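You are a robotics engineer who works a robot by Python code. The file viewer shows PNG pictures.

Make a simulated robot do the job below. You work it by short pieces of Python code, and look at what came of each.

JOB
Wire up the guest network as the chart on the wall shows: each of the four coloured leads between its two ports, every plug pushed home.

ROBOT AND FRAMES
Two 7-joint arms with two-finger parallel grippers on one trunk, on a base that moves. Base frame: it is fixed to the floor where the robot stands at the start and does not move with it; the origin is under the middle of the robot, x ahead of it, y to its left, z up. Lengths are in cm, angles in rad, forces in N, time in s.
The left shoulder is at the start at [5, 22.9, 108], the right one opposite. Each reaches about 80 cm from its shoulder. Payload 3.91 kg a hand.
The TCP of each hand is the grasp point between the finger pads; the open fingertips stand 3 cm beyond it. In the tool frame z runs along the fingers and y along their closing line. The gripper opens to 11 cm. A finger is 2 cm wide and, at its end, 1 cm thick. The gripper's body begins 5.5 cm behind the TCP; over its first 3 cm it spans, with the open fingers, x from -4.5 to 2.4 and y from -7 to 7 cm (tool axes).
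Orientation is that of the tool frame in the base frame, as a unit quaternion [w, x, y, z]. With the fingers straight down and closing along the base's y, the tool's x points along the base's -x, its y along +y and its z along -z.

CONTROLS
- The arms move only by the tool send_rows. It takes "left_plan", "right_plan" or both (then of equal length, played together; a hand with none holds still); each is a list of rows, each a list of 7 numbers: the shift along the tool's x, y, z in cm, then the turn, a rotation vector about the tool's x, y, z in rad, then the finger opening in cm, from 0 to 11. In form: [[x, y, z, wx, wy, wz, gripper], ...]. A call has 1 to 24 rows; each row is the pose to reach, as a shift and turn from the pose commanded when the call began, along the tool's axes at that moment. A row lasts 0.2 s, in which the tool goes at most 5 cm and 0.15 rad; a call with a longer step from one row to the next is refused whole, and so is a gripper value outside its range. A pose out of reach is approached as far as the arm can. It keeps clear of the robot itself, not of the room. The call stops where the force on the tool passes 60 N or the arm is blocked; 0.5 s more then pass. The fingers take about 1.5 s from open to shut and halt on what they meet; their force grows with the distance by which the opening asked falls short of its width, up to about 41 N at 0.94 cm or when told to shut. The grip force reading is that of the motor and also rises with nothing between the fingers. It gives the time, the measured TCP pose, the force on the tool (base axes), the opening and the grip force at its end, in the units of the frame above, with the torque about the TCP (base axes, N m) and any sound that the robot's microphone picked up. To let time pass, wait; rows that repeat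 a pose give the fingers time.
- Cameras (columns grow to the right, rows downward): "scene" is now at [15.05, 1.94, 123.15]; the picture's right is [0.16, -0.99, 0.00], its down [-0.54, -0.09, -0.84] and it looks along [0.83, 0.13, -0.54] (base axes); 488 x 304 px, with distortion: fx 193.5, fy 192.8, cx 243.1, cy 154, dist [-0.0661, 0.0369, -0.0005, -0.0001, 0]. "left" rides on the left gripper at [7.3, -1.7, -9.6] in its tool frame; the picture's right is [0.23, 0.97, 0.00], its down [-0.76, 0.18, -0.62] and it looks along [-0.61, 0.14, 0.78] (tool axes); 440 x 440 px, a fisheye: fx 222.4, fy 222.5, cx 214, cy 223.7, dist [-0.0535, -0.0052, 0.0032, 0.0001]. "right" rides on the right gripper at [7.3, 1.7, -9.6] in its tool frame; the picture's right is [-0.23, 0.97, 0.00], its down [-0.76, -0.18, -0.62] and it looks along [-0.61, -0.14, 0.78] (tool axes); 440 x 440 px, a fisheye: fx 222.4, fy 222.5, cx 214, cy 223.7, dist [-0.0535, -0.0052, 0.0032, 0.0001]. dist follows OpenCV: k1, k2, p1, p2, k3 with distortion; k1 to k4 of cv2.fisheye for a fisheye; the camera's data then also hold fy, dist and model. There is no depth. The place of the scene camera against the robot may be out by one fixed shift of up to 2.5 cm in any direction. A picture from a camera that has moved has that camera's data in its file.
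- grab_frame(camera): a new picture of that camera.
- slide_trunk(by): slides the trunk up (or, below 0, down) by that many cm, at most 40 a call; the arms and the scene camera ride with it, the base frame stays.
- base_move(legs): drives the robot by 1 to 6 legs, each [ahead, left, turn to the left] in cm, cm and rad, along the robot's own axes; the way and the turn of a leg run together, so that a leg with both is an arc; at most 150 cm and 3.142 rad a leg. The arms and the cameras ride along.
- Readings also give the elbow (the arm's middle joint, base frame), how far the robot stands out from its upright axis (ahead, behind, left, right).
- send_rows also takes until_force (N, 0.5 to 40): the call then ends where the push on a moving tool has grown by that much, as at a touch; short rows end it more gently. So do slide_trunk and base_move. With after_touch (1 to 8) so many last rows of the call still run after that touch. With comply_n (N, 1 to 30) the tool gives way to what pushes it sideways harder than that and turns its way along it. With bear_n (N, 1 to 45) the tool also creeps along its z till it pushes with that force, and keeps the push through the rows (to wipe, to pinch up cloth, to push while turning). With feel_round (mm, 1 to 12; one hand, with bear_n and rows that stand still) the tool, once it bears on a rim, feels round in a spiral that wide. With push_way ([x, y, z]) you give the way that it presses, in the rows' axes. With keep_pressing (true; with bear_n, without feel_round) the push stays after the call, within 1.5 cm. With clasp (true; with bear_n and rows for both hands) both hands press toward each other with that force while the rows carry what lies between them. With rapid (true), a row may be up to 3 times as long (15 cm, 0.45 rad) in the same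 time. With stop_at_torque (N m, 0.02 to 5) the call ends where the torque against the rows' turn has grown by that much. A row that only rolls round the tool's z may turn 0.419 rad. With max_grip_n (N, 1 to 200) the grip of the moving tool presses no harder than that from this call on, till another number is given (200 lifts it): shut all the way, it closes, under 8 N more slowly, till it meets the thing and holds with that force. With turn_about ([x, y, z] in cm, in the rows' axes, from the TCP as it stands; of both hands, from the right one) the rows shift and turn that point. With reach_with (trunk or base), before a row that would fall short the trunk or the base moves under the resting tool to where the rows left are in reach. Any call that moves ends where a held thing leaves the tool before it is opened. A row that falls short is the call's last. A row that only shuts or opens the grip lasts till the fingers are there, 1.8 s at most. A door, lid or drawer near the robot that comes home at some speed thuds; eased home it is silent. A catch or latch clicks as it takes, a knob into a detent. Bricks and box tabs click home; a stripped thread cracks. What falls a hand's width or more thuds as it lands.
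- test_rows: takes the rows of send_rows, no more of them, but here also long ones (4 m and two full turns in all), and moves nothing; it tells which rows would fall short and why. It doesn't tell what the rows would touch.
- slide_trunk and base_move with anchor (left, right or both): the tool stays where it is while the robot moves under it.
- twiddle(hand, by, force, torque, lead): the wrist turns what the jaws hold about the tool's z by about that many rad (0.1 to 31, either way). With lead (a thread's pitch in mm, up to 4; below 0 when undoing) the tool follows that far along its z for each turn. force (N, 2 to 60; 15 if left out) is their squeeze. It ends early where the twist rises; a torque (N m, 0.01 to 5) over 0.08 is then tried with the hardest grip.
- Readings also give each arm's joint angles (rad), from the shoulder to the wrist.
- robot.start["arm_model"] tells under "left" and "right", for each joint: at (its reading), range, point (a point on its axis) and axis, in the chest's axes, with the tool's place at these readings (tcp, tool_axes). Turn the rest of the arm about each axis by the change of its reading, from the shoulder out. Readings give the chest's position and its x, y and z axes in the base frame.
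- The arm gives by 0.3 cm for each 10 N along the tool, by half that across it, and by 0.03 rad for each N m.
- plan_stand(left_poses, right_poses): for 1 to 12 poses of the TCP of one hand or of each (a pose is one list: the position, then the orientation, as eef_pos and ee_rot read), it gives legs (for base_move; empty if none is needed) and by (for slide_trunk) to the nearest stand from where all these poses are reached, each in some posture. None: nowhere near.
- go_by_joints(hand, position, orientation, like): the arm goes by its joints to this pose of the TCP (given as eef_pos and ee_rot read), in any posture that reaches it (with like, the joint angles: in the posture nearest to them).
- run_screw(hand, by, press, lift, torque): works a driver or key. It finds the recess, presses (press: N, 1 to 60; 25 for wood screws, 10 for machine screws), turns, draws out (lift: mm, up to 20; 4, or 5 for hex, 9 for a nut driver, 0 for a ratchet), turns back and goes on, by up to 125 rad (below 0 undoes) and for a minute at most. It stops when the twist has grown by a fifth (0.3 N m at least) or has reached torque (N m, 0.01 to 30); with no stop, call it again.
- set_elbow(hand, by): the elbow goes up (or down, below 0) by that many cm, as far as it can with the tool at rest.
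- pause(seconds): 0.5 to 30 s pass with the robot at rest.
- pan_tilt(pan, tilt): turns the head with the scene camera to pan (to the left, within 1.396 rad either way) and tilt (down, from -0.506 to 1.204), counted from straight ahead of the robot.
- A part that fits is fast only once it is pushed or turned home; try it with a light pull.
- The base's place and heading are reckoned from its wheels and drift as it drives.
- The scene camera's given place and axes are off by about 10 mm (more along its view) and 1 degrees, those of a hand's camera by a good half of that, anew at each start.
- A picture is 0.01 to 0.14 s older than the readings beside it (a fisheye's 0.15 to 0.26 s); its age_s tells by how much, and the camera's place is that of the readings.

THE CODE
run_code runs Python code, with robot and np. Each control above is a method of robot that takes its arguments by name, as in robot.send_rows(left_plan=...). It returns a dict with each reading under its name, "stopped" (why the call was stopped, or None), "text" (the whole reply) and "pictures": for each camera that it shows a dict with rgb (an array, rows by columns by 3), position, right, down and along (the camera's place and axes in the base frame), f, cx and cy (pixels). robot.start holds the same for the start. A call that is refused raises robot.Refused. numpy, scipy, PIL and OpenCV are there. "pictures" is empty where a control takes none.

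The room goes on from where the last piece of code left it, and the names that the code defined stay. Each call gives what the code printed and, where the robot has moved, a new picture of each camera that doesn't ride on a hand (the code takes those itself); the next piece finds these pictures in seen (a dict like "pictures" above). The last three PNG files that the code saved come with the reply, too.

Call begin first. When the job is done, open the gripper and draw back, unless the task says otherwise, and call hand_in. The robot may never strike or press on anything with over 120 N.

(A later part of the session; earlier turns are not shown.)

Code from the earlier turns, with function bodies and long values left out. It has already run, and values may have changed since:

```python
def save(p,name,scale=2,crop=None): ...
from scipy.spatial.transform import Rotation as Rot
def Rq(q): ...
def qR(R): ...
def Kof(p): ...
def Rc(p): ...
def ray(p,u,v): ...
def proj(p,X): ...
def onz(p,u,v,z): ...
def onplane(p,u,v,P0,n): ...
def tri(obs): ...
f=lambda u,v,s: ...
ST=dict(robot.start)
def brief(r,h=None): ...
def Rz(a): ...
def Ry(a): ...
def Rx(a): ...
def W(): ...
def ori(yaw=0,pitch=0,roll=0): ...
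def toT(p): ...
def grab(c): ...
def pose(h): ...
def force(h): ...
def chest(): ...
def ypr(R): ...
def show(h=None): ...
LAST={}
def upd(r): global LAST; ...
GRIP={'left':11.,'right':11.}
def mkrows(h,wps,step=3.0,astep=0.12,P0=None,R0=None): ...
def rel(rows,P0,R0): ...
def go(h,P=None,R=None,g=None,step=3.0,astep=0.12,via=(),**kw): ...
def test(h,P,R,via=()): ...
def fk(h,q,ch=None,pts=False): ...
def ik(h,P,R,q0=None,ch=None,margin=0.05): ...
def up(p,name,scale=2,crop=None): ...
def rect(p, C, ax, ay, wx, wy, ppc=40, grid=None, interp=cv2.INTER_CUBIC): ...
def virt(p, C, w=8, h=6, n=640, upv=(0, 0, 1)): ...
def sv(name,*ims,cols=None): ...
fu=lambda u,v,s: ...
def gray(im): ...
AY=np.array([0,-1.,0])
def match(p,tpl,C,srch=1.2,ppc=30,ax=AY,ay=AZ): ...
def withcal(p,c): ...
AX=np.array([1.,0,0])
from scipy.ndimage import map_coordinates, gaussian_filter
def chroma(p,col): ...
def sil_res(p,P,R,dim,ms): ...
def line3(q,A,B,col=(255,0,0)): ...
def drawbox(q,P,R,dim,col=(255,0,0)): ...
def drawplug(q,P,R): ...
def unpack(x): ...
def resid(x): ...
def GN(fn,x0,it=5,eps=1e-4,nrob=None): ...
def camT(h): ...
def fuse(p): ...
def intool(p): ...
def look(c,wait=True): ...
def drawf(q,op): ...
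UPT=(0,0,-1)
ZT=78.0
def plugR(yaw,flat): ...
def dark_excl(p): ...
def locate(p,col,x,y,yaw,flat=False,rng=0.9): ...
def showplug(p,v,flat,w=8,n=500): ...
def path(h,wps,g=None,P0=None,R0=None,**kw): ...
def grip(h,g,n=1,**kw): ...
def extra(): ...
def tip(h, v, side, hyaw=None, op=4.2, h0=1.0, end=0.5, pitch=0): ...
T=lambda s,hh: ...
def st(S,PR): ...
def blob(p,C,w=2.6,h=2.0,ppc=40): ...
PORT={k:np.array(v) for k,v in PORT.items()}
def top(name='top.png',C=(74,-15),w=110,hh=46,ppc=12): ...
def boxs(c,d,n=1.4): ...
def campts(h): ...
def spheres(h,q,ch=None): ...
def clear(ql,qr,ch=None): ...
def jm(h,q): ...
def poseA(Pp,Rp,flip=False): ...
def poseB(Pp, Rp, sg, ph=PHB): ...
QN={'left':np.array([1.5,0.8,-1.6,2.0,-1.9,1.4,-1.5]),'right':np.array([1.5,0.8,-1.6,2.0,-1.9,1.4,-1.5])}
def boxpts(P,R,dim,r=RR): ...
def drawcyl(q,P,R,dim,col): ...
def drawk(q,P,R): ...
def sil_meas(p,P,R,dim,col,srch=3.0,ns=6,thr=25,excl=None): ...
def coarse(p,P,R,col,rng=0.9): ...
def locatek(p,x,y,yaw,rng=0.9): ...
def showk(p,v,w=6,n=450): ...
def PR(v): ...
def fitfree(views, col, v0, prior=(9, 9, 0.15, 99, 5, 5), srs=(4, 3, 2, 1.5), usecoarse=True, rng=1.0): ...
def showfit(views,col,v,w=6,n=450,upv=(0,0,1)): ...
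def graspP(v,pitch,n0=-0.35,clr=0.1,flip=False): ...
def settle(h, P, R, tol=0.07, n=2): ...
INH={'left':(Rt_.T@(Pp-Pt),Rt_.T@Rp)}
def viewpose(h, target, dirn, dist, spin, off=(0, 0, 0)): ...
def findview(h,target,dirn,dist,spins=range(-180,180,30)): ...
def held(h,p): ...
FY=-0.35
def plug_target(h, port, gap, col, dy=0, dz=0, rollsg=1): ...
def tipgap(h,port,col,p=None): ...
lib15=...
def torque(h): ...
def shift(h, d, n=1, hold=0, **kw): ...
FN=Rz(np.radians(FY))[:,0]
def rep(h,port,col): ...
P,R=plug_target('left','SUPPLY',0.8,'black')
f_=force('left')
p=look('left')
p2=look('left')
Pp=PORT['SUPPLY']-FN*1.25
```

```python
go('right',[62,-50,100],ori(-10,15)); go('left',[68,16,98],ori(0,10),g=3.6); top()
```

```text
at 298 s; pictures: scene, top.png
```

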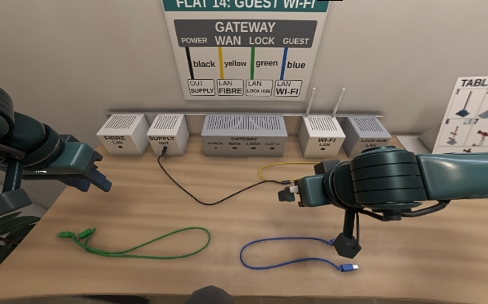

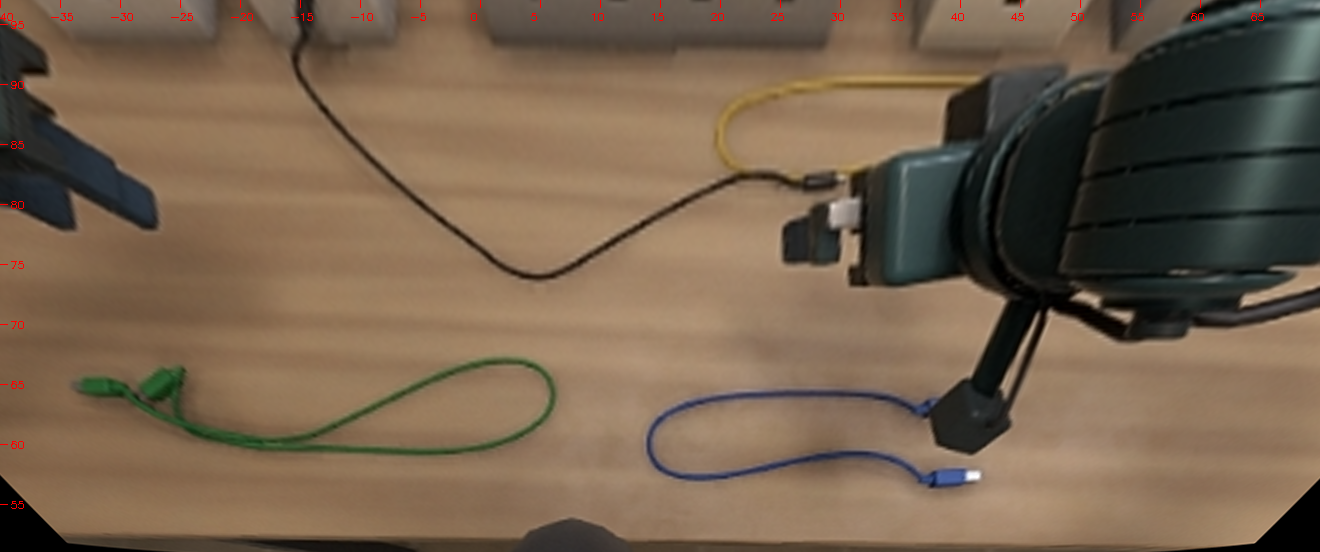

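```python
show(); print(test('right',[62,-50,100],ori(-10,15)))
```

```text
left P [68.02 15.92 98.16] ypr [ 0.3 10.  -0.1] F [-0.3  0.6 -0.1] open 3.58 gf 0.0 J [ 1.67  1.34 -1.64  2.3  -1.68  1.47 -2.17] elbow [ 46.  40. 117.]
 right P [ 67.77 -29.02  95.22] ypr [ 8.9 28.6  0.1] F [-0.7 -0.6  0.5] open 10.98 gf 0.1 J [ 1.54  0.96 -1.73  2.51 -2.23  1.4  -1.67] elbow [ 56. -60. 115.]
 t 297.7 stopped None chest [ 31.9 -13.1 116.1] {}
right hand would fall short: row 1 (row 1: joint 4 at its end (1 is at the shoulder); short by 21.9 cm and 0.401 rad; another posture of the arm reaches the last pose; with reach_with the robot looks for a place from which the rows are in reach)
at 298 s; pictures: scene
```

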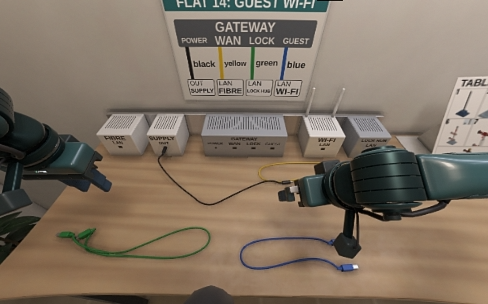

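```python
lib16=r'''
class Short(Exception): pass
def go(h,P=None,R=None,g=None,step=3.0,astep=0.12,via=(),check=True,**kw):
    P0,R0=pose(h)
    if P is None: P=P0
    if R is None: R=R0
    P=np.array(P,float)
    if check and (np.linalg.norm(P-P0)>3 or np.linalg.norm(Rot.from_matrix(R0.T@R).as_rotvec())>.1):
        t=test(h,P,R,via)
        if 'every row is in reach' not in t: raise Short(t)
    if g is not None: GRIP[h]=g
    rows=mkrows(h,[(a,b,GRIP[h]) for a,b in via]+[(P,R,GRIP[h])],step,astep)
    while rows:
        ch,rows=rows[:24],rows[24:]
        P0,R0=pose(h)
        r=upd(robot.send_rows(**{h+'_plan':rel(ch,P0,R0)},**kw)); extra()
        if r['stopped']:
            if 'until_force' in kw: return r
            raise Short(r['stopped'])
    P1,R1=pose(h); e=np.linalg.norm(P1-P); ea=np.degrees(np.linalg.norm(Rot.from_matrix(R1.T@R).as_rotvec()))
    if e>0.7 or ea>2.5: raise Short('off by %.1f cm %.1f deg'%(e,ea))
    return r
'''
open('lib16.py','w').write(lib16); exec(lib16)
go('right',[78,-30,92],ori(-30,10),g=6); go('right',[81,-28,85],ori(-88,0)); p=look('right')
go('right',[79,-28,85],ori(-20,10)); p2=look('right')
v=fitfree([p,p2],'black',[82,-28.5,78.55,-90,0,0]); sv('a.png',*showfit([p,p2],'black',v,9,650))
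```

```text
fit [ 81.67 -28.41  78.52 -83.67  -0.37  -0.  ] sd [0.01 0.02 0.03 1.13 2.32 0.01] n 38 med 0.3
at 305 s; pictures: scene, a.png
```

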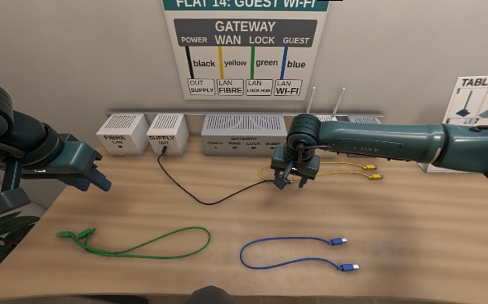

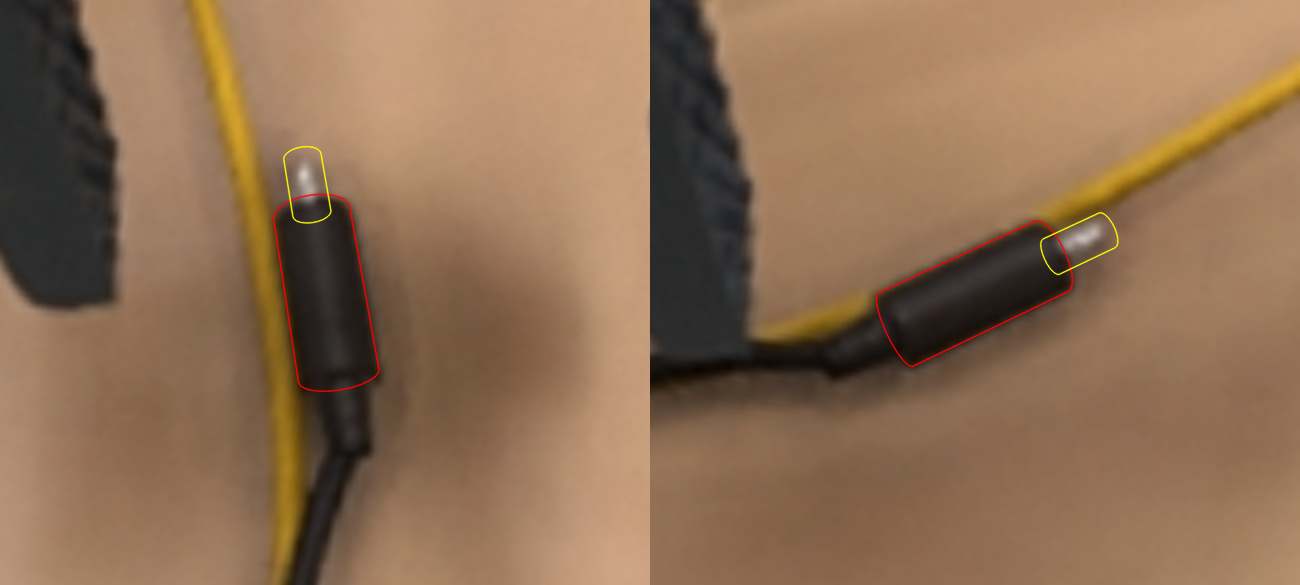

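```python
R=ori(v[3],0); d=-R[:,1]; c=np.array([v[0],v[1],81.55])
go('right',c+[0,0,2.5],R,g=3.6); settle('right',c+[0,0,2.5],R)
path('right',[(c+[0,0,z],R) for z in(1.6,.8,.3,0)]+[(c+d*s,R) for s in np.linspace(.5,3.8,7)]+[(c+d*3.0,R),(c+d*2.6+[0,0,2.5],R)],P0=c+[0,0,2.5],R0=R,until_force=6)
p=look('right'); x_=c+d*2.5
v=fitfree([p],'black',[x_[0],x_[1],78.55,-90,0,0],prior=(9,9,.02,99,.1,1)); sv('a.png',*showfit([p],'black',v,10,650))
```

```text
fit [ 79.8  -28.54  78.55 -83.59   0.    -0.  ] sd [0.01 0.02 0.02 1.11 0.1  0.01] n 21 med 0.17
at 314 s; pictures: scene, a.png
```

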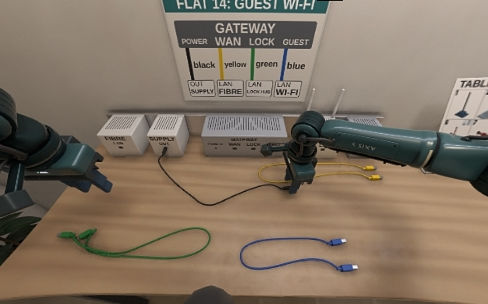

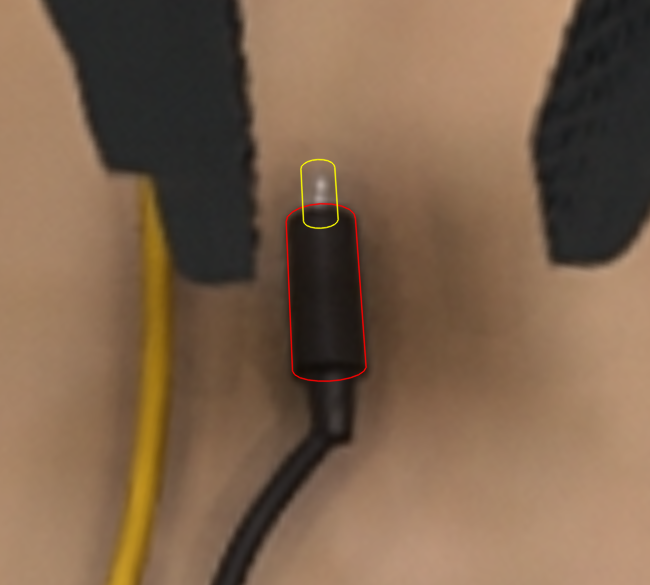

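```python
lib17=r'''
def pick(h,v,pitch,n0,op,clr=0.08,flip=False,force_n=200):
    P,R=graspP(v,pitch,n0,clr,flip); go(h,P+[0,0,2],R,g=op); p=settle(h,P+[0,0,2],R)
    path(h,[(P+[0,0,z],R) for z in(1.4,.9,.5,.25,0,0)],P0=p['tool'][0]*.5+.5*(P+[0,0,2]),R0=R,until_force=6); p3=look(h); print(' at',(p3['tool'][0]-P).round(2),force(h).round(1))
    grip(h,0,max_grip_n=force_n); p4=look(h); show(h)
    Pt=(p3['tool'][0]+p4['tool'][0])/2; Rt_=p4['tool'][1]; Pp,Rp=PR(v); c=Rt_.T@(Pp-Pt); Rh=Rt_.T@Rp; print(' in hand',c.round(2),Rh[:,0].round(3))
    c[1]=0; a=np.arctan2(Rh[1,0],np.hypot(Rh[0,0],Rh[2,0])); n=Rh[:,0].copy(); n[1]=0; n/=np.linalg.norm(n)
    Rh=Rot.align_vectors([n],[Rh[:,0]])[0].as_matrix()@Rh
    INH[h]=(c,Rh); return p3,p4
def showheld(h,p,col,w=5,n=450):
    return (drawk if col=='black' else drawplug)(virt(intool(p),INH[h][0],w,w*.9,n,UPT),*INH[h])
'''
open('lib17.py','w').write(lib17); exec(lib17)
p3,p4=pick('right',v,12,-0.35,2.2)
shift('right',[0,0,5],4); p5=look('right')
sv('a.png',*showfit([p3],'black',v,5,450),showheld('right',p4,'black'),showheld('right',p5,'black'))
P,R=plug_target('right','POWER',-1.3,'black'); c,C=chest()
for dz in(0,-5,-10):
    q,e=ik('right',P,R,ch=(c+[0,0,dz],C)); print(dz,q.round(2),round(e,2))
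```

```text
at [ 0.01 -0.05 -0.05] [-0.5  0.9 -0.4]
 right P [ 79.68 -27.6   81.13] ypr [-83.1  12.2  -0.1] F [0.8 0.6 0. ] open 1.04 gf 40.9 J [ 1.29  0.47 -1.71  1.51 -1.93  1.48 -0.58] elbow [ 64. -48. 108.]
 t 320.7 stopped None chest [ 31.8 -13.1 116.3] {}
 in hand [-0.36 -0.03  2.76] [-0.977 -0.007  0.212]
0 [ 1.35 -0.29 -1.65  0.49 -1.82  1.23 -2.29] 0.0
-5 [ 1.44 -0.24 -1.62  0.62 -1.8   1.32 -2.24] 0.0
-10 [ 1.52 -0.21 -1.57  0.67 -1.77  1.41 -2.23] 0.0
at 322 s; pictures: scene, a.png
```

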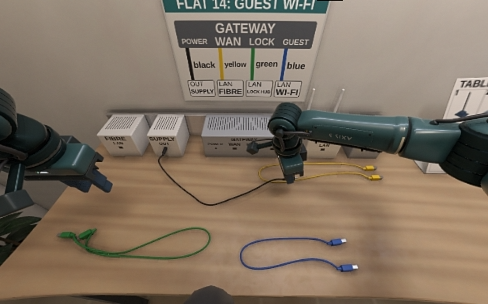

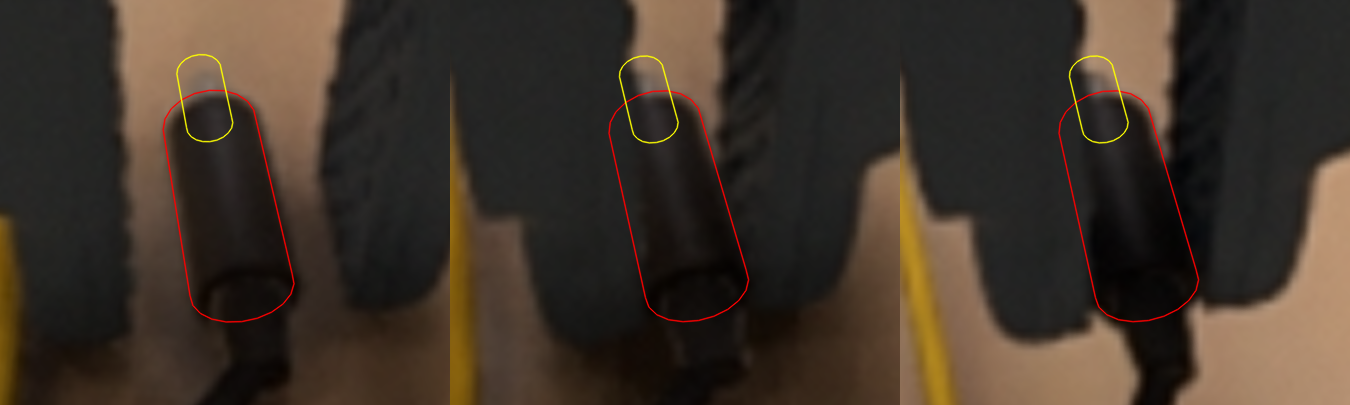

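```python
go('right',[81,-22,87],ori(-40,12),step=2)
upd(robot.slide_trunk(by=-7,anchor='both')); extra(); show()
go('right',[82,-12,87],ori(0,12),step=2)
P,R=plug_target('right','POWER',2,'black',-4,0.5); go('right',P,R,step=2); p=look('right'); print(blob(p,PORT['POWER'],1.8,1.8)); show('right')
P,R=plug_target('right','POWER',-1.5,'black'); print(test('right',P,R))
top(); sv('a.png',virt(p,PORT['POWER'],8,8,500))
```

```text
left P [67.98 16.02 98.24] ypr [ 0.3  9.9 -0.1] F [-0.6 -0.2  0.4] open 3.58 gf 0.1 J [ 1.85  1.31 -1.58  2.26 -1.49  1.62 -2.19] elbow [ 46.  39. 112.]
 right P [ 80.96 -22.12  87.04] ypr [-40.5  12.3   0. ] F [0.2 0.4 0.2] open 1.04 gf 40.9 J [ 1.55  0.43 -1.65  1.65 -1.8   1.56 -1.2 ] elbow [ 66. -47. 108.]
 t 326.0 stopped None chest [ 31.8 -13.  109. ] {}
(array([92.98 , -5.391, 82.757]), (np.float64(0.7), np.float64(0.725)))
 right P [87.94 -9.37 85.9 ] ypr [-0.3 12.5 -0.2] F [-0.6  0.4  0.2] open 1.04 gf 40.9 J [ 1.52  0.03 -1.65  1.1  -1.78  1.38 -2.03] elbow [ 68. -35. 107.]
 t 329.5 stopped None chest [ 31.8 -13.  109. ] {}
every row is in reach
at 329 s; pictures: scene, top.png, a.png
```

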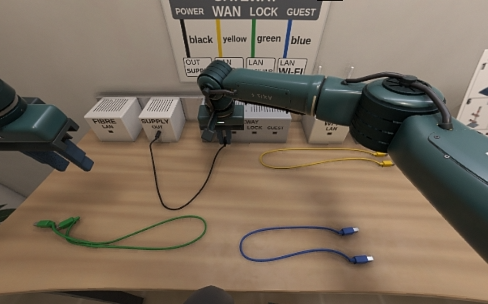

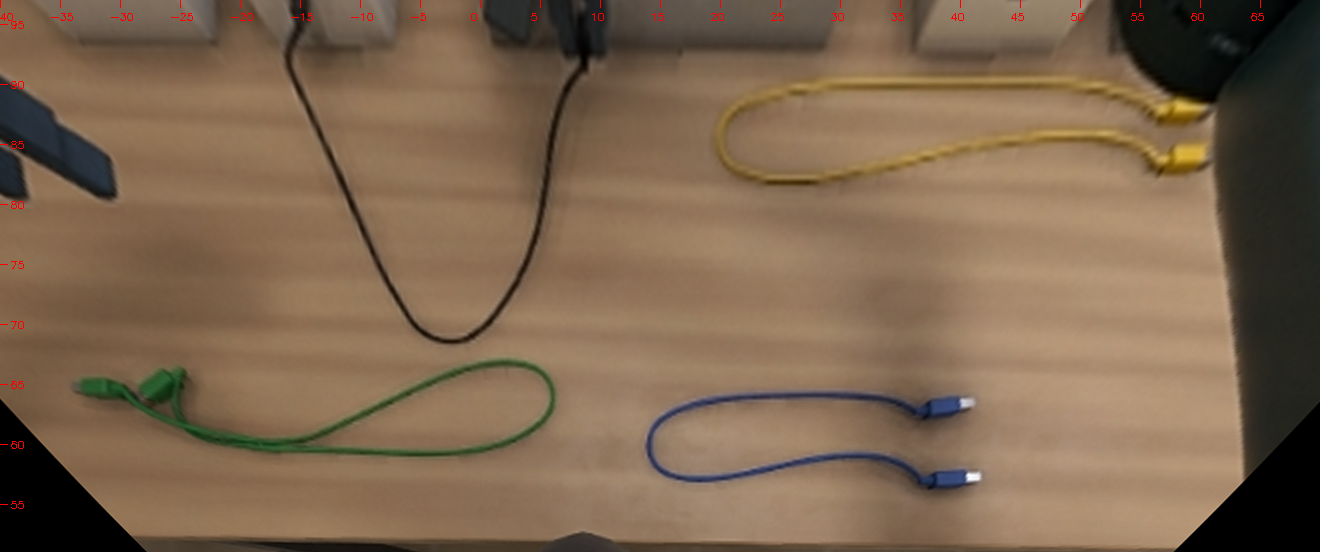

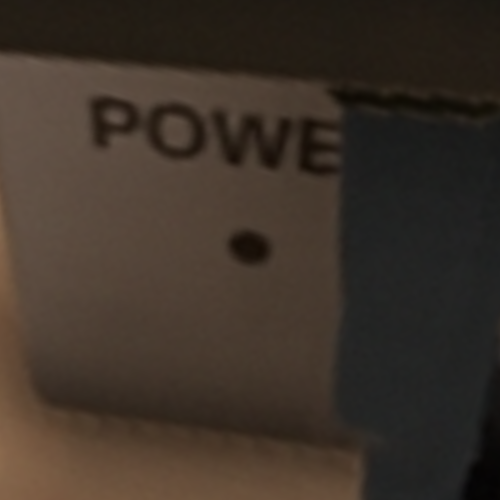

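```python
lib18=r'''
def avgtool(h,n=3):
    ps=[look(h) for i in range(n)]; return np.mean([p['tool'][0] for p in ps],0),Rot.from_matrix([p['tool'][1] for p in ps]).mean().as_matrix(),ps[-1]
def align(h,P,R,it=3,tol=0.05):
    for i in range(it+1):
        P1,R1,p=avgtool(h); ea=Rot.from_matrix(R1.T@R).as_rotvec(); e=(P+R@[0,0,2.6])-(P1+R1@[0,0,2.6])
        if i==it or (np.linalg.norm(e)<tol*1.5 and np.linalg.norm(ea)<0.008): break
        path(h,[(P,R)]*2,P0=P1,R0=R1)
    print(' aligned',e.round(2),np.degrees(ea).round(1)); p=dict(p); p['tool']=(P1,R1); return p
def feed(h,port,col,fmax=16,n=14,st=0.12,ease=True):
    snapped=False
    for i in range(n):
        F=force(h); side=np.array([0,F[1],F[2]])*0.015*(np.abs([0,F[1],F[2]])>1.5)*ease
        shift(h,FN*st+side,1,1); 
        if 'heard' in LAST['text']: extra(); snapped=True
        p=rep(h,port,col)
        if force(h)[0]<-fmax: break
    return p,snapped
def release(h,op):
    for i in range(2):
        F=force(h); shift(h,F*np.array([.025,.018,.018]),2,1); look(h)
    print(' before opening F',force(h).round(1)); grip(h,op); extra(); return look(h)
'''
open('lib18.py','w').write(lib18); exec(lib18)
P,R=plug_target('right','POWER',0.6,'black'); go('right',P,R,step=1.5); p=align('right',P,R); print(tipgap('right','POWER','black',p))
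shift('right',FN*1.3,n=12,until_force=5); p=rep('right','POWER','black')
if tipgap('right','POWER','black',p)[0]>0.25: p,sn=feed('right','POWER','black')
sv('a.png',virt(p,PORT['POWER'],8,8,600))
```

```text
aligned [-0.06 -0.1  -0.08] [-0.3 -0.5 -0. ]
[-0.539  0.099  0.061]
STOP stopped in row 8 (right hand): the force on the tool changed by as much as was asked; the commanded pose now lies on the row's line, as far along as t
 tip [ 0.06 -0.    0.05] F [-0.2 -2.3  2.2] T [-0.02 -0.06 -0.08] open 1.04
at 341 s; pictures: scene, a.png
```

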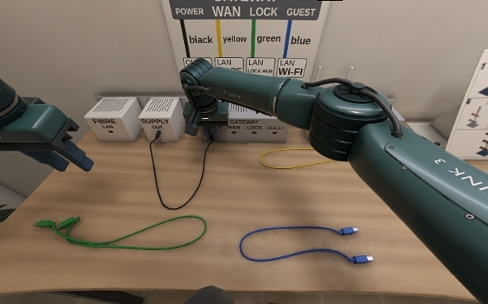

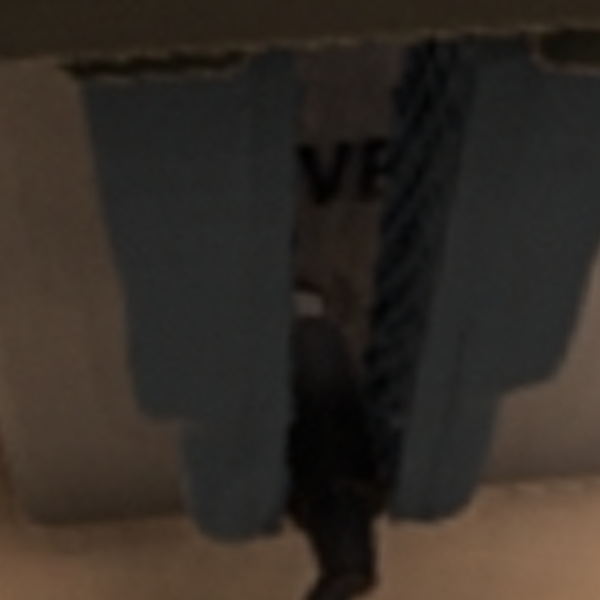

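```python
shift('right',[0,-.06,.06],1,1); rep('right','POWER','black')
p,sn=feed('right','POWER','black',fmax=15)
sv('a.png',virt(p,PORT['POWER'],8,8,600))
```

```text
tip [ 0.02 -0.02 -0.02] F [ 0.6 -1.1  0.7] T [-0.03 -0.01 -0.05] open 1.04
 tip [ 0.13 -0.05  0.02] F [-0.7 -0.1 -1. ] T [-0.04  0.04 -0.04] open 1.04
 tip [ 0.22 -0.06  0.08] F [-3.  -0.3  0.4] T [-0.04  0.06 -0.04] open 1.04
 tip [ 0.34 -0.06  0.04] F [-3.9 -2.3 -0.4] T [-0.06  0.04 -0.08] open 1.04
 tip [ 0.35 -0.07  0.04] F [-5.6 -1.4  0.4] T [-0.07  0.1  -0.08] open 1.04
 tip [ 0.41 -0.09  0.04] F [-5.3 -3.8  0.7] T [-0.09  0.15 -0.07] open 1.04
 tip [ 0.5  -0.09  0.03] F [-8.  -1.7  0.5] T [-0.07  0.17 -0.1 ] open 1.04
 tip [ 0.53 -0.09  0.04] F [-8.5 -3.   0.6] T [-0.09  0.25 -0.08] open 1.04
 tip [ 0.57 -0.06 -0.02] F [-10.6  -1.9   1.4] T [-0.03  0.27 -0.06] open 1.04
 tip [ 0.78 -0.02  0.05] F [-9.4 -0.6 -0.1] T [-0.03  0.24 -0.05] open 1.04
 tip [ 0.8  -0.01  0.09] F [-9.8  0.9  0.4] T [-0.04  0.18  0.02] open 1.04
  > heard: snap
 tip [ 0.95 -0.09  0.06] F [-9.6 -0.1  0.6] T [-0.02  0.25  0.  ] open 1.04
 tip [ 0.95 -0.09  0.06] F [-11.5   0.    0.6] T [ 0.    0.27 -0.03] open 1.04
 tip [ 1.02 -0.05  0.02] F [-14.2  -2.9   0.9] T [-0.02  0.31 -0.1 ] open 1.04
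 tip [ 1.02 -0.05  0.02] F [-16.4  -2.    0.4] T [-0.08  0.34 -0.04] open 1.04
at 356 s; pictures: scene, a.png
```

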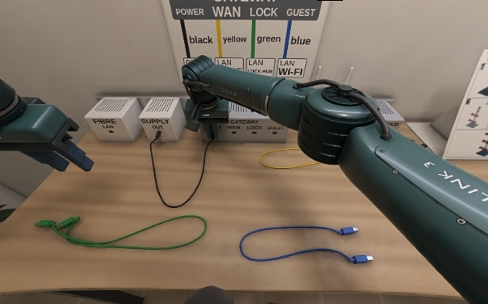

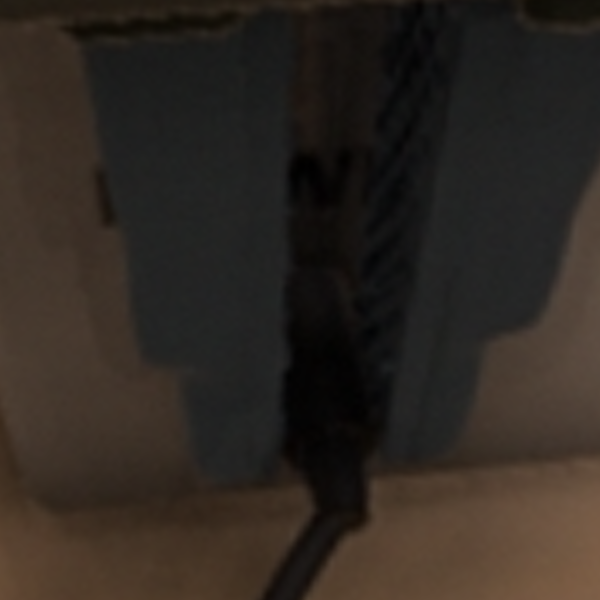

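```python
p=release('right',3.2); shift('right',[-1.5,0,4],3); go('right',[83,-11,87],ori(25,25),g=8); p2=look('right')
Pp=PORT['POWER']-FN*1.25
sv('a.png',virt(p,PORT['POWER'],8,8,500),drawk(virt(p2,Pp,8,8,500),Pp,Rz(np.radians(FY))))
go('right',[75,-25,97],ori(0,10),g=0.8)
for x in(70,73,76):
  for yaw in(-25,-10):
    for roll in(45,55):
        Pp=np.array([x,-13,91.]); Rp=Rz(np.radians(yaw))@Rx(np.radians(roll))
        PA,RA=poseA(Pp,Rp); PB,RB=poseB(Pp,Rp,1)
        qa,ea=ik('right',PA,RA,QN['right']); qb,eb=ik('left',PB,RB,QN['left'])
        print(x,yaw,roll,round(max(ea,eb),2),np.round(clear(qb,qa),1),round(jm('right',qa),2),round(jm('left',qb),2),qa.round(1),qb.round(1))
```

```text
before opening F [-4.1  2.9  0.2]
70 -25 45 0.0 [ 3.3 12.5] 0.27 0.26 [ 1.3  0.8 -1.4  2.2 -2.   0.9 -1.2] [ 1.3  0.9 -1.5  2.3 -1.8  0.7 -2. ]
70 -25 55 0.0 [ 3.3 12.7] 0.23 0.23 [ 1.2  0.9 -1.4  2.3 -2.1  0.7 -1.2] [ 1.4  0.8 -1.5  2.3 -1.9  0.9 -1.9]
70 -10 45 0.0 [ 3.3 12.5] 0.42 0.13 [ 1.3  0.8 -1.4  2.1 -1.6  0.9 -1.7] [ 1.2  0.8 -1.4  2.4 -2.3  0.9 -1.4]
70 -10 55 0.0 [ 3.3 12.7] 0.4 0.14 [ 1.2  0.9 -1.3  2.1 -1.6  0.7 -1.8] [ 1.4  0.7 -1.5  2.4 -2.2  1.  -1.4]
73 -25 45 0.0 [ 3.3 12.5] 0.38 0.37 [ 1.3  0.8 -1.4  2.1 -1.9  0.9 -1.3] [ 1.3  0.8 -1.4  2.1 -1.7  0.7 -2.1]
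73 -25 55 0.0 [ 3.3 12.7] 0.34 0.34 [ 1.2  0.9 -1.4  2.2 -2.   0.7 -1.3] [ 1.4  0.8 -1.5  2.2 -1.9  0.9 -2. ]
73 -10 45 0.0 [ 3.3 12.5] 0.53 0.24 [ 1.3  0.7 -1.3  2.  -1.6  0.9 -1.8] [ 1.3  0.8 -1.5  2.3 -2.2  0.8 -1.5]
73 -10 55 0.0 [ 3.3 12.7] 0.51 0.24 [ 1.2  0.8 -1.3  2.  -1.5  0.8 -1.9] [ 1.4  0.7 -1.5  2.3 -2.2  1.  -1.5]
76 -25 45 0.0 [ 3.3 12.5] 0.5 0.49 [ 1.3  0.7 -1.4  2.  -1.8  0.9 -1.4] [ 1.3  0.8 -1.4  2.  -1.6  0.7 -2.2]
76 -25 55 0.0 [ 3.3 12.7] 0.46 0.46 [ 1.2  0.8 -1.4  2.1 -1.9  0.7 -1.5] [ 1.4  0.7 -1.4  2.1 -1.8  0.9 -2.1]
76 -10 45 0.0 [ 3.3 12.5] 0.66 0.35 [ 1.3  0.7 -1.3  1.9 -1.5  1.  -1.9] [ 1.3  0.8 -1.5  2.2 -2.1  0.8 -1.6]
76 -10 55 0.0 [ 3.3 12.7] 0.63 0.35 [ 1.2  0.8 -1.2  1.9 -1.5  0.8 -2. ] [ 1.4  0.7 -1.5  2.2 -2.1  0.9 -1.6]
at 365 s; pictures: scene, a.png
```

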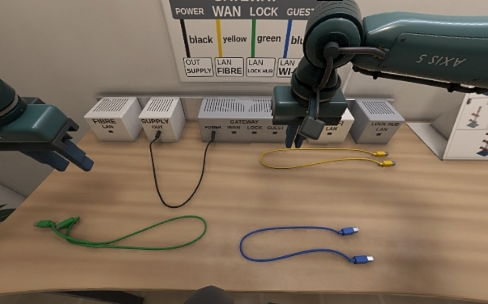

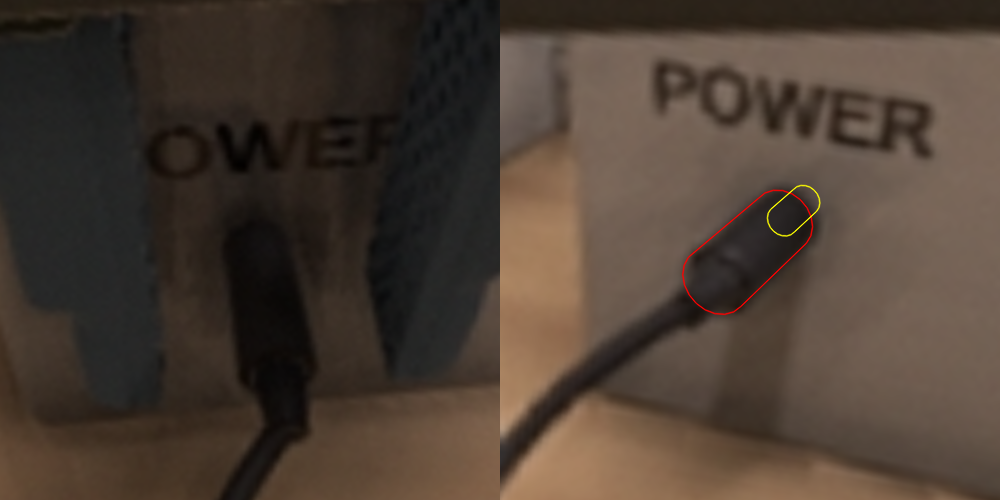

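```python
Pp=np.array([75,-13,91.]); Rp=Rz(np.radians(-20))@Rx(np.radians(48))
PA,RA=poseA(Pp,Rp); PB,RB=poseB(Pp,Rp,1)
go('right',PA,RA,g=0.8); go('left',PB-RB[:,2]*9,RB,g=3.4); show()
print(test('left',PB,RB))
go('left',PB-RB[:,2]*3,RB,step=1,until_force=5); a1=look('left'); b1=look('right')
go('left',PB,RB,step=.5,until_force=4); show(); a2=look('left'); b2=look('right'); S=look('scene')
sv('a.png',*[drawplug(virt(p,Pp,9,8,450),Pp,Rp) for p in(a1,a2,b2)]); save(S,'s.png',3,(100,60,400,260))
```

```text
left P [71.46 -4.87 98.52] ypr [-19.9  37.6 -41.8] F [ 0.3  0.5 -0.9] open 3.40 gf 0.0 J [ 1.64  1.06 -1.56  2.26 -1.49  0.74 -2.09] elbow [ 54.  36. 110.]
 right P [ 76.42 -15.58  92.71] ypr [-19.7   0.2  48.1] F [-0.2  0.1  0.3] open 0.81 gf 0.0 J [ 1.36  0.79 -1.42  2.03 -1.71  0.79 -1.57] elbow [ 60. -56. 104.]
 t 368.7 stopped None chest [ 31.8 -13.2 108.5] {}
every row is in reach
 left P [ 73.98 -11.23  92.34] ypr [-19.9  37.6 -41.9] F [0.6 1.7 0.2] open 3.40 gf 0.0 J [ 1.5   0.8  -1.63  2.13 -1.82  0.65 -1.88] elbow [ 60.  31. 107.]
 right P [ 76.54 -15.7   92.69] ypr [-19.7   0.2  48.1] F [0.  0.  1.1] open 0.81 gf 0.2 J [ 1.36  0.78 -1.42  2.03 -1.71  0.79 -1.57] elbow [ 60. -56. 104.]
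 t 374.3 stopped None chest [ 31.9 -13.2 108.5] {}
at 376 s; pictures: scene, a.png, s.png
```

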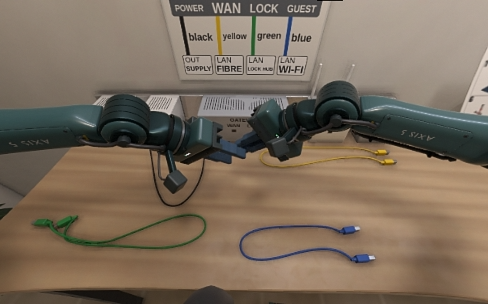

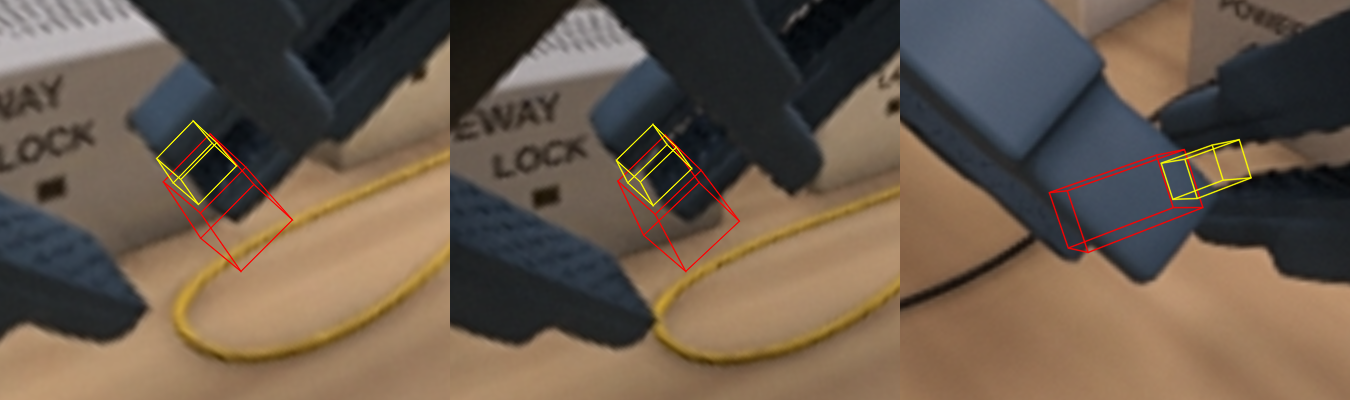

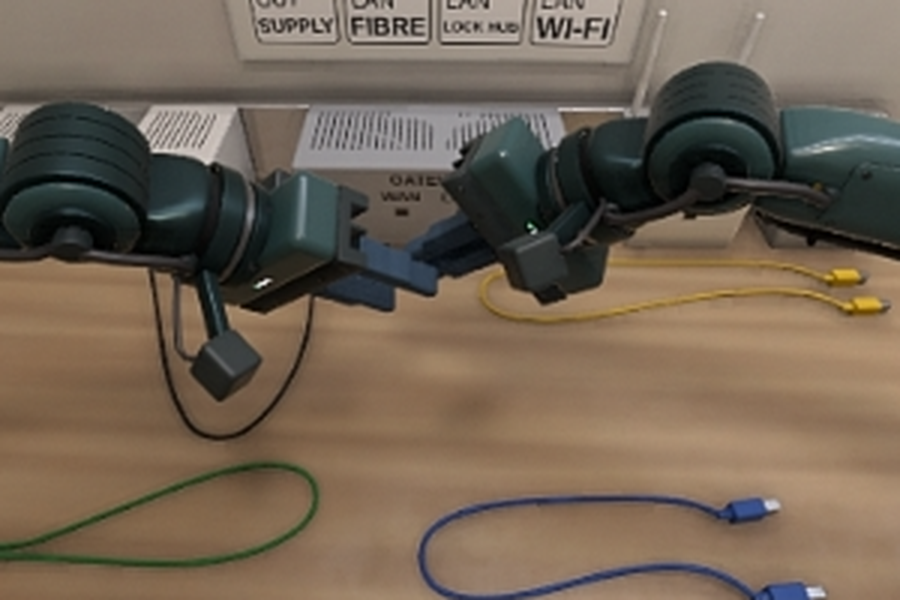

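```python
go('left',PB-RB[:,2]*9,RB,step=2); go('left',[70,12,98],ori(0,10))
go('right',[82,-20,90],ori(0,10),g=4); go('right',[85.3,-20.3,84],ori(0,10)); p=look('right')
sv('a.png',rect(p,[86,-21,78.2],AY,AX,12,12,40,grid=1))
```

```text
at 383 s; pictures: scene, a.png
```

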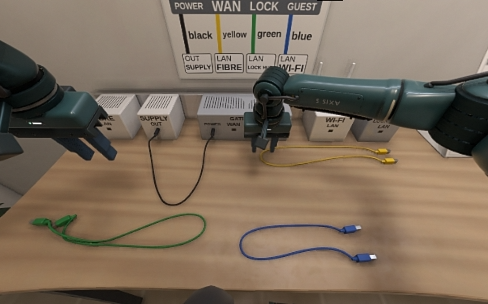

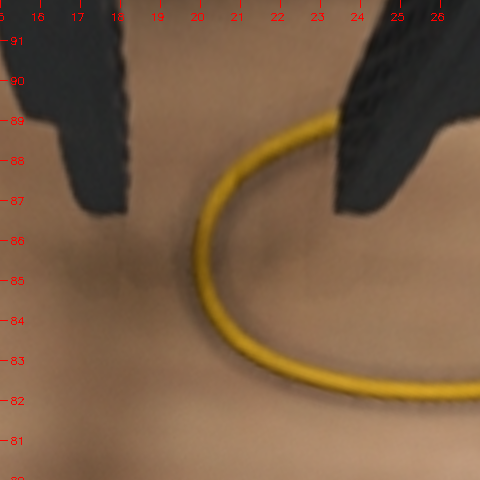

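```python
c=np.array([85.7,-20.1,81.1]); R=ori(0,0)
go('right',c+[0,0,2],R,g=2.5); p=settle('right',c+[0,0,2],R); path('right',[(c+[0,0,z],R) for z in(1.3,.7,.3,0,0)],P0=c+[0,0,2],R0=R,until_force=5)
grip('right',0.25,max_grip_n=12); show('right')
go('right',[84,-20,83],ori(5,0),step=1); go('right',[69,-13,83],ori(35,0),step=1.5); top('t1.png')
go('right',[69,-13,81.5],ori(35,0),step=.7); grip('right',2.5); go('right',[69,-13,88],ori(20,0)); go('right',[72,-40,97],ori(-30,0)); top()
```

```text
right P [ 85.78 -20.07  81.18] ypr [ 0.1 -0.1 -0.5] F [-0.2  0.4  0.5] open 0.33 gf 38.8 J [ 1.48  0.3  -1.68  1.24 -1.62  1.42 -2.18] elbow [ 67. -43. 105.]
 t 389.7 stopped None chest [ 31.9 -13.2 107.8] {}
at 400 s; pictures: scene, t1.png, top.png
```

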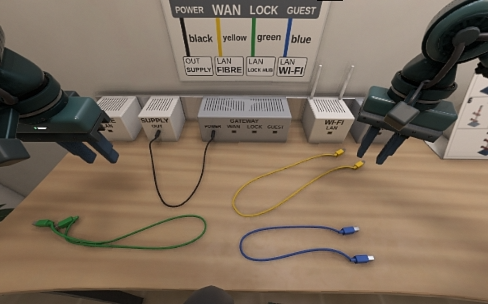

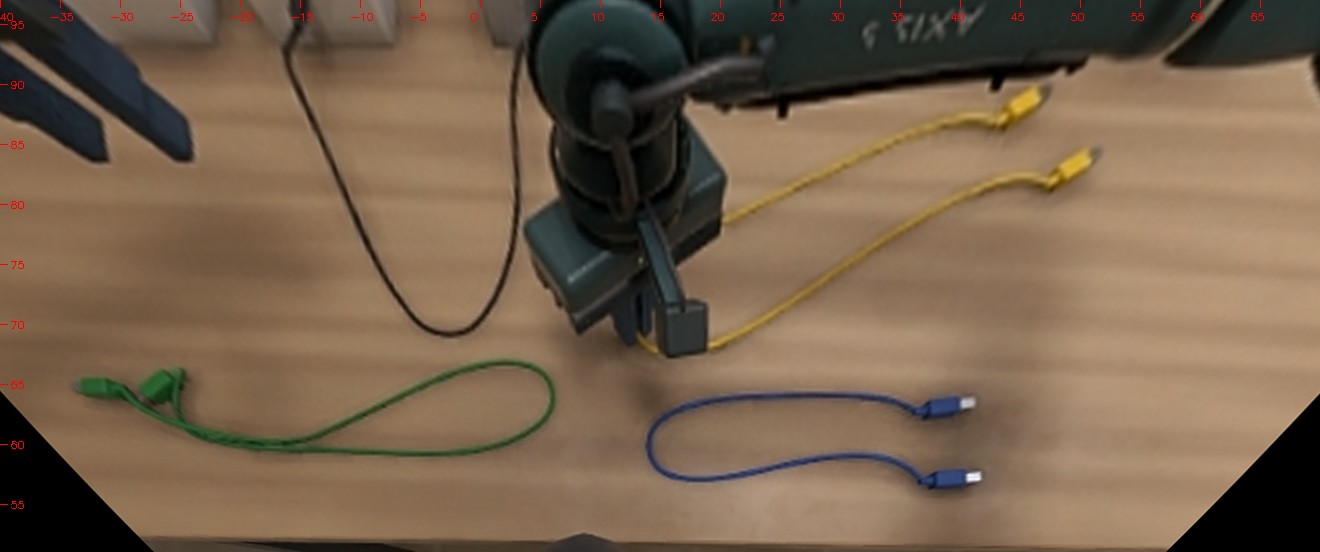

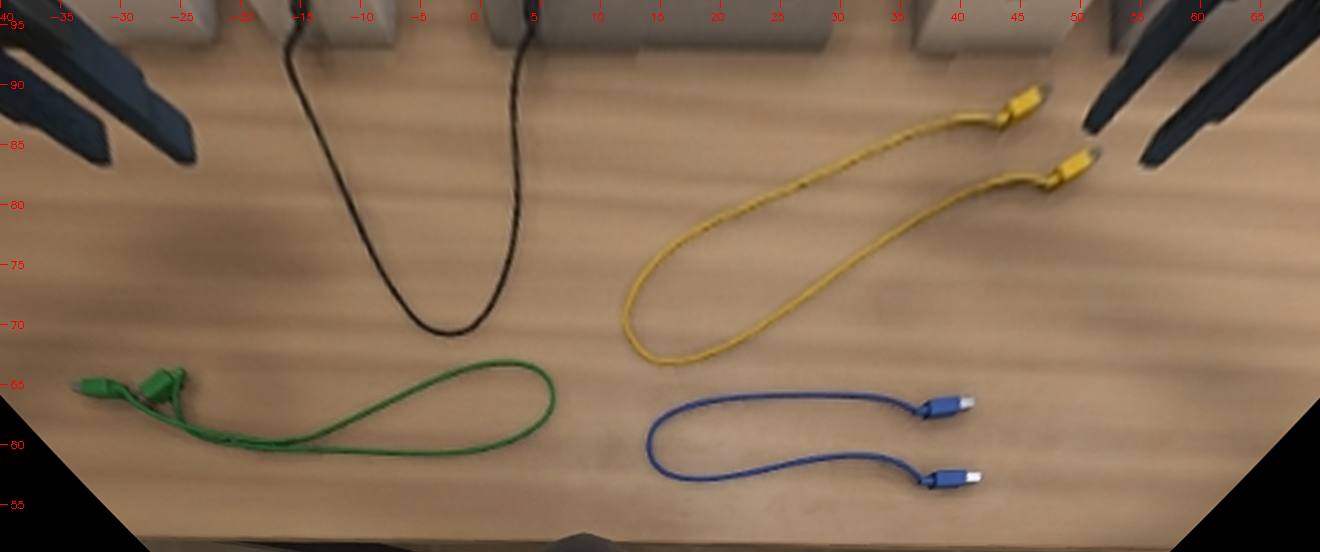

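```python
lib19=r'''
def cable_pt(p,col,c,yaw,w=5):
    # centre line of the cable near c (on the table), running about along yaw
    a=np.radians(yaw); n=np.array([np.cos(a),np.sin(a),0]); l=np.array([-n[1],n[0],0]); C=np.array([c[0],c[1],ZT+.21])
    im=rect(p,C,-l,n,w,3,20); ch=chroma({'rgb':im},col); xs=[]
    for row in ch:
        row=gaussian_filter(row,2); xs.append(row.argmax())
    ys=np.arange(len(xs)); k,b=np.polyfit(ys,xs,1); xm=k*(len(xs)-1)/2+b
    return C-l*(xm+.5-im.shape[1]/2)/20, yaw+np.degrees(np.arctan(k)), im
def grab_cable(h,col,c,yaw,op=2.6):
    go(h,[c[0],c[1],84.5],ori(yaw,0),g=4.5); p=look(h); C,yw,im=cable_pt(p,col,c,yaw,3.2); print(' cable',C.round(2),round(yw,1))
    if abs(yw-yaw)>25: yw=yaw
    c=np.array([C[0],C[1],81.1]); R=ori(yw,0); go(h,c+[0,0,2],R,g=op); settle(h,c+[0,0,2],R)
    path(h,[(c+[0,0,z],R) for z in(1.3,.7,.3,0,0)],P0=c+[0,0,2],R0=R,until_force=5); grip(h,0.15,max_grip_n=12); show(h); return c,yw,im
'''
open('lib19.py','w').write(lib19); exec(lib19)
c,yw,im=grab_cable('right','yellow',(83.6,-31),-66)
go('right',c+[0,0,2.5],step=1); go('right',c+[-7.5,0.5,2.5],ori(yw-5,0),step=1.5); go('right',c+[-7.5,.5,.3],step=.7); grip('right',2.0); shift('right',[0,0,6],2)
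go('right',[66,-50,100],ori(-50,0)); top(); sv('a.png',im)
```

```text
cable [ 83.81 -30.91  78.21] -65.0
 right P [ 83.86 -31.05  81.08] ypr [-64.9  -0.1  -0.3] F [-0.5 -0.4 -1.2] open 0.40 gf 13.7 J [ 1.45  0.61 -1.66  1.47 -1.65  1.4  -1.14] elbow [ 63. -53. 105.]
 t 409.9 stopped None chest [ 31.9 -13.1 108.8] {}
at 417 s; pictures: scene, top.png, a.png
```

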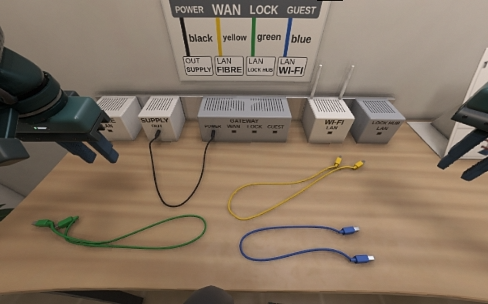

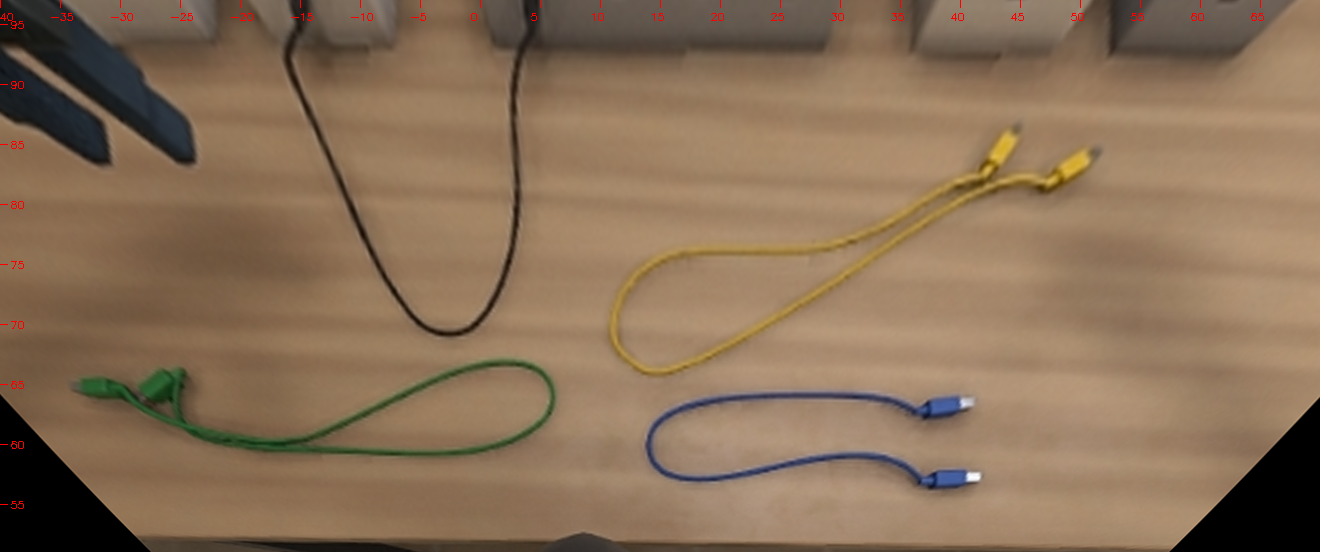

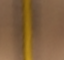

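```python
go('right',[82.5,-42.5,85.5],ori(-32,0),g=4.5); p=look('right'); go('right',[82.5,-43.5,85.5],ori(-75,0)); p2=look('right')
v=fitfree([p,p2],'yellow',[84.3,-43.5,78.7,-32,0,0],prior=(9,9,.1,99,3,10)); sv('a.png',*showfit([p,p2],'yellow',v,8,600))
```

```text
fit [ 83.8  -43.04  78.63 -35.13  -0.71   0.47] sd [0.02 0.02 0.06 0.82 2.53 1.08] n 34 med 0.22
at 423 s; pictures: scene, a.png
```

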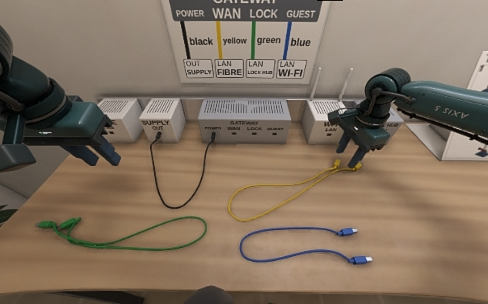

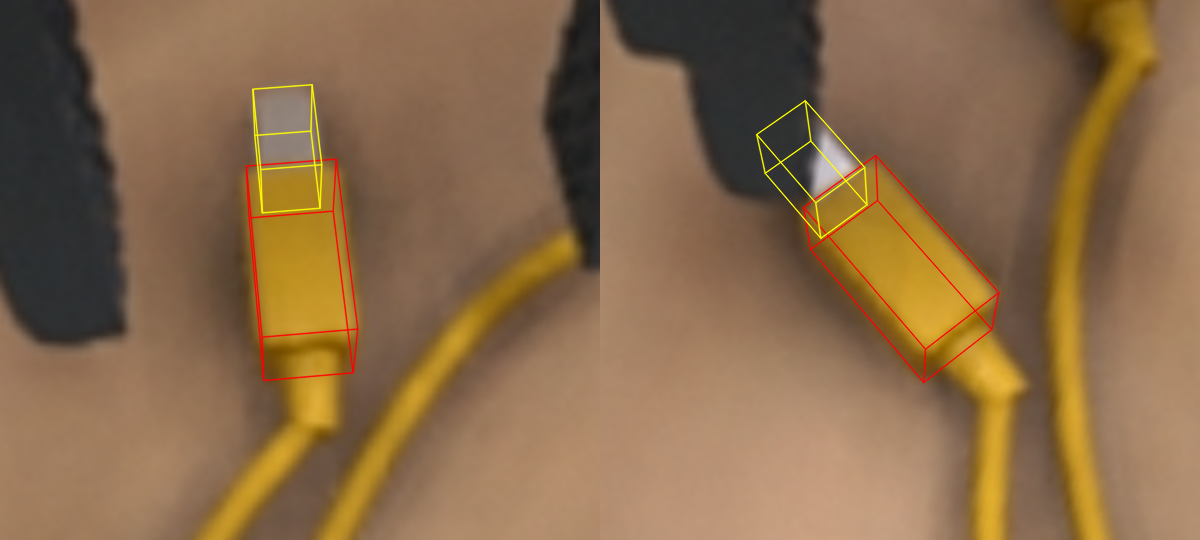

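```python
v=fitfree([p,p2],'yellow',[83.8,-43.04,78.68,-35,0,0],prior=(9,9,.03,99,.1,.1),usecoarse=False,srs=(2,1.5))
go('right',[82.5,-42.5,85.5],ori(-35,8),g=2.6)
p3,p4=pick('right',v,8,2.52,2.4)
shift('right',[-2,1,5],5); p5=look('right'); show('right')
sv('a.png',*showfit([p3],'yellow',v,6,450),showheld('right',p4,'yellow',6),showheld('right',p5,'yellow',6))
```

```text
fit [ 83.79 -43.03  78.67 -34.96  -0.     0.  ] sd [0.02 0.02 0.03 0.78 0.1  0.1 ] n 34 med 0.25
 at [-0.06 -0.02  0.07] [-0.2  0.3  0.3]
 right P [ 85.46 -44.28  81.27] ypr [-35.1   8.1  -0. ] F [ 0.3  0.2 -0.1] open 0.66 gf 41.0 J [ 1.37  0.87 -1.59  1.47 -1.82  1.34 -1.88] elbow [ 58. -58. 106.]
 t 431.4 stopped None chest [ 31.9 -13.1 110. ] {}
 in hand [2.4  0.04 2.26] [-0.99   0.002  0.14 ]
 right P [ 83.58 -43.02  86.35] ypr [-35.    7.9  -0.1] F [-0.3  0.2 -0.1] open 0.66 gf 41.3 J [ 1.45  0.92 -1.56  1.61 -1.78  1.46 -1.82] elbow [ 58. -59. 108.]
 t 433.4 stopped None chest [ 31.9 -13.1 110. ] {}
at 433 s; pictures: scene, a.png
```

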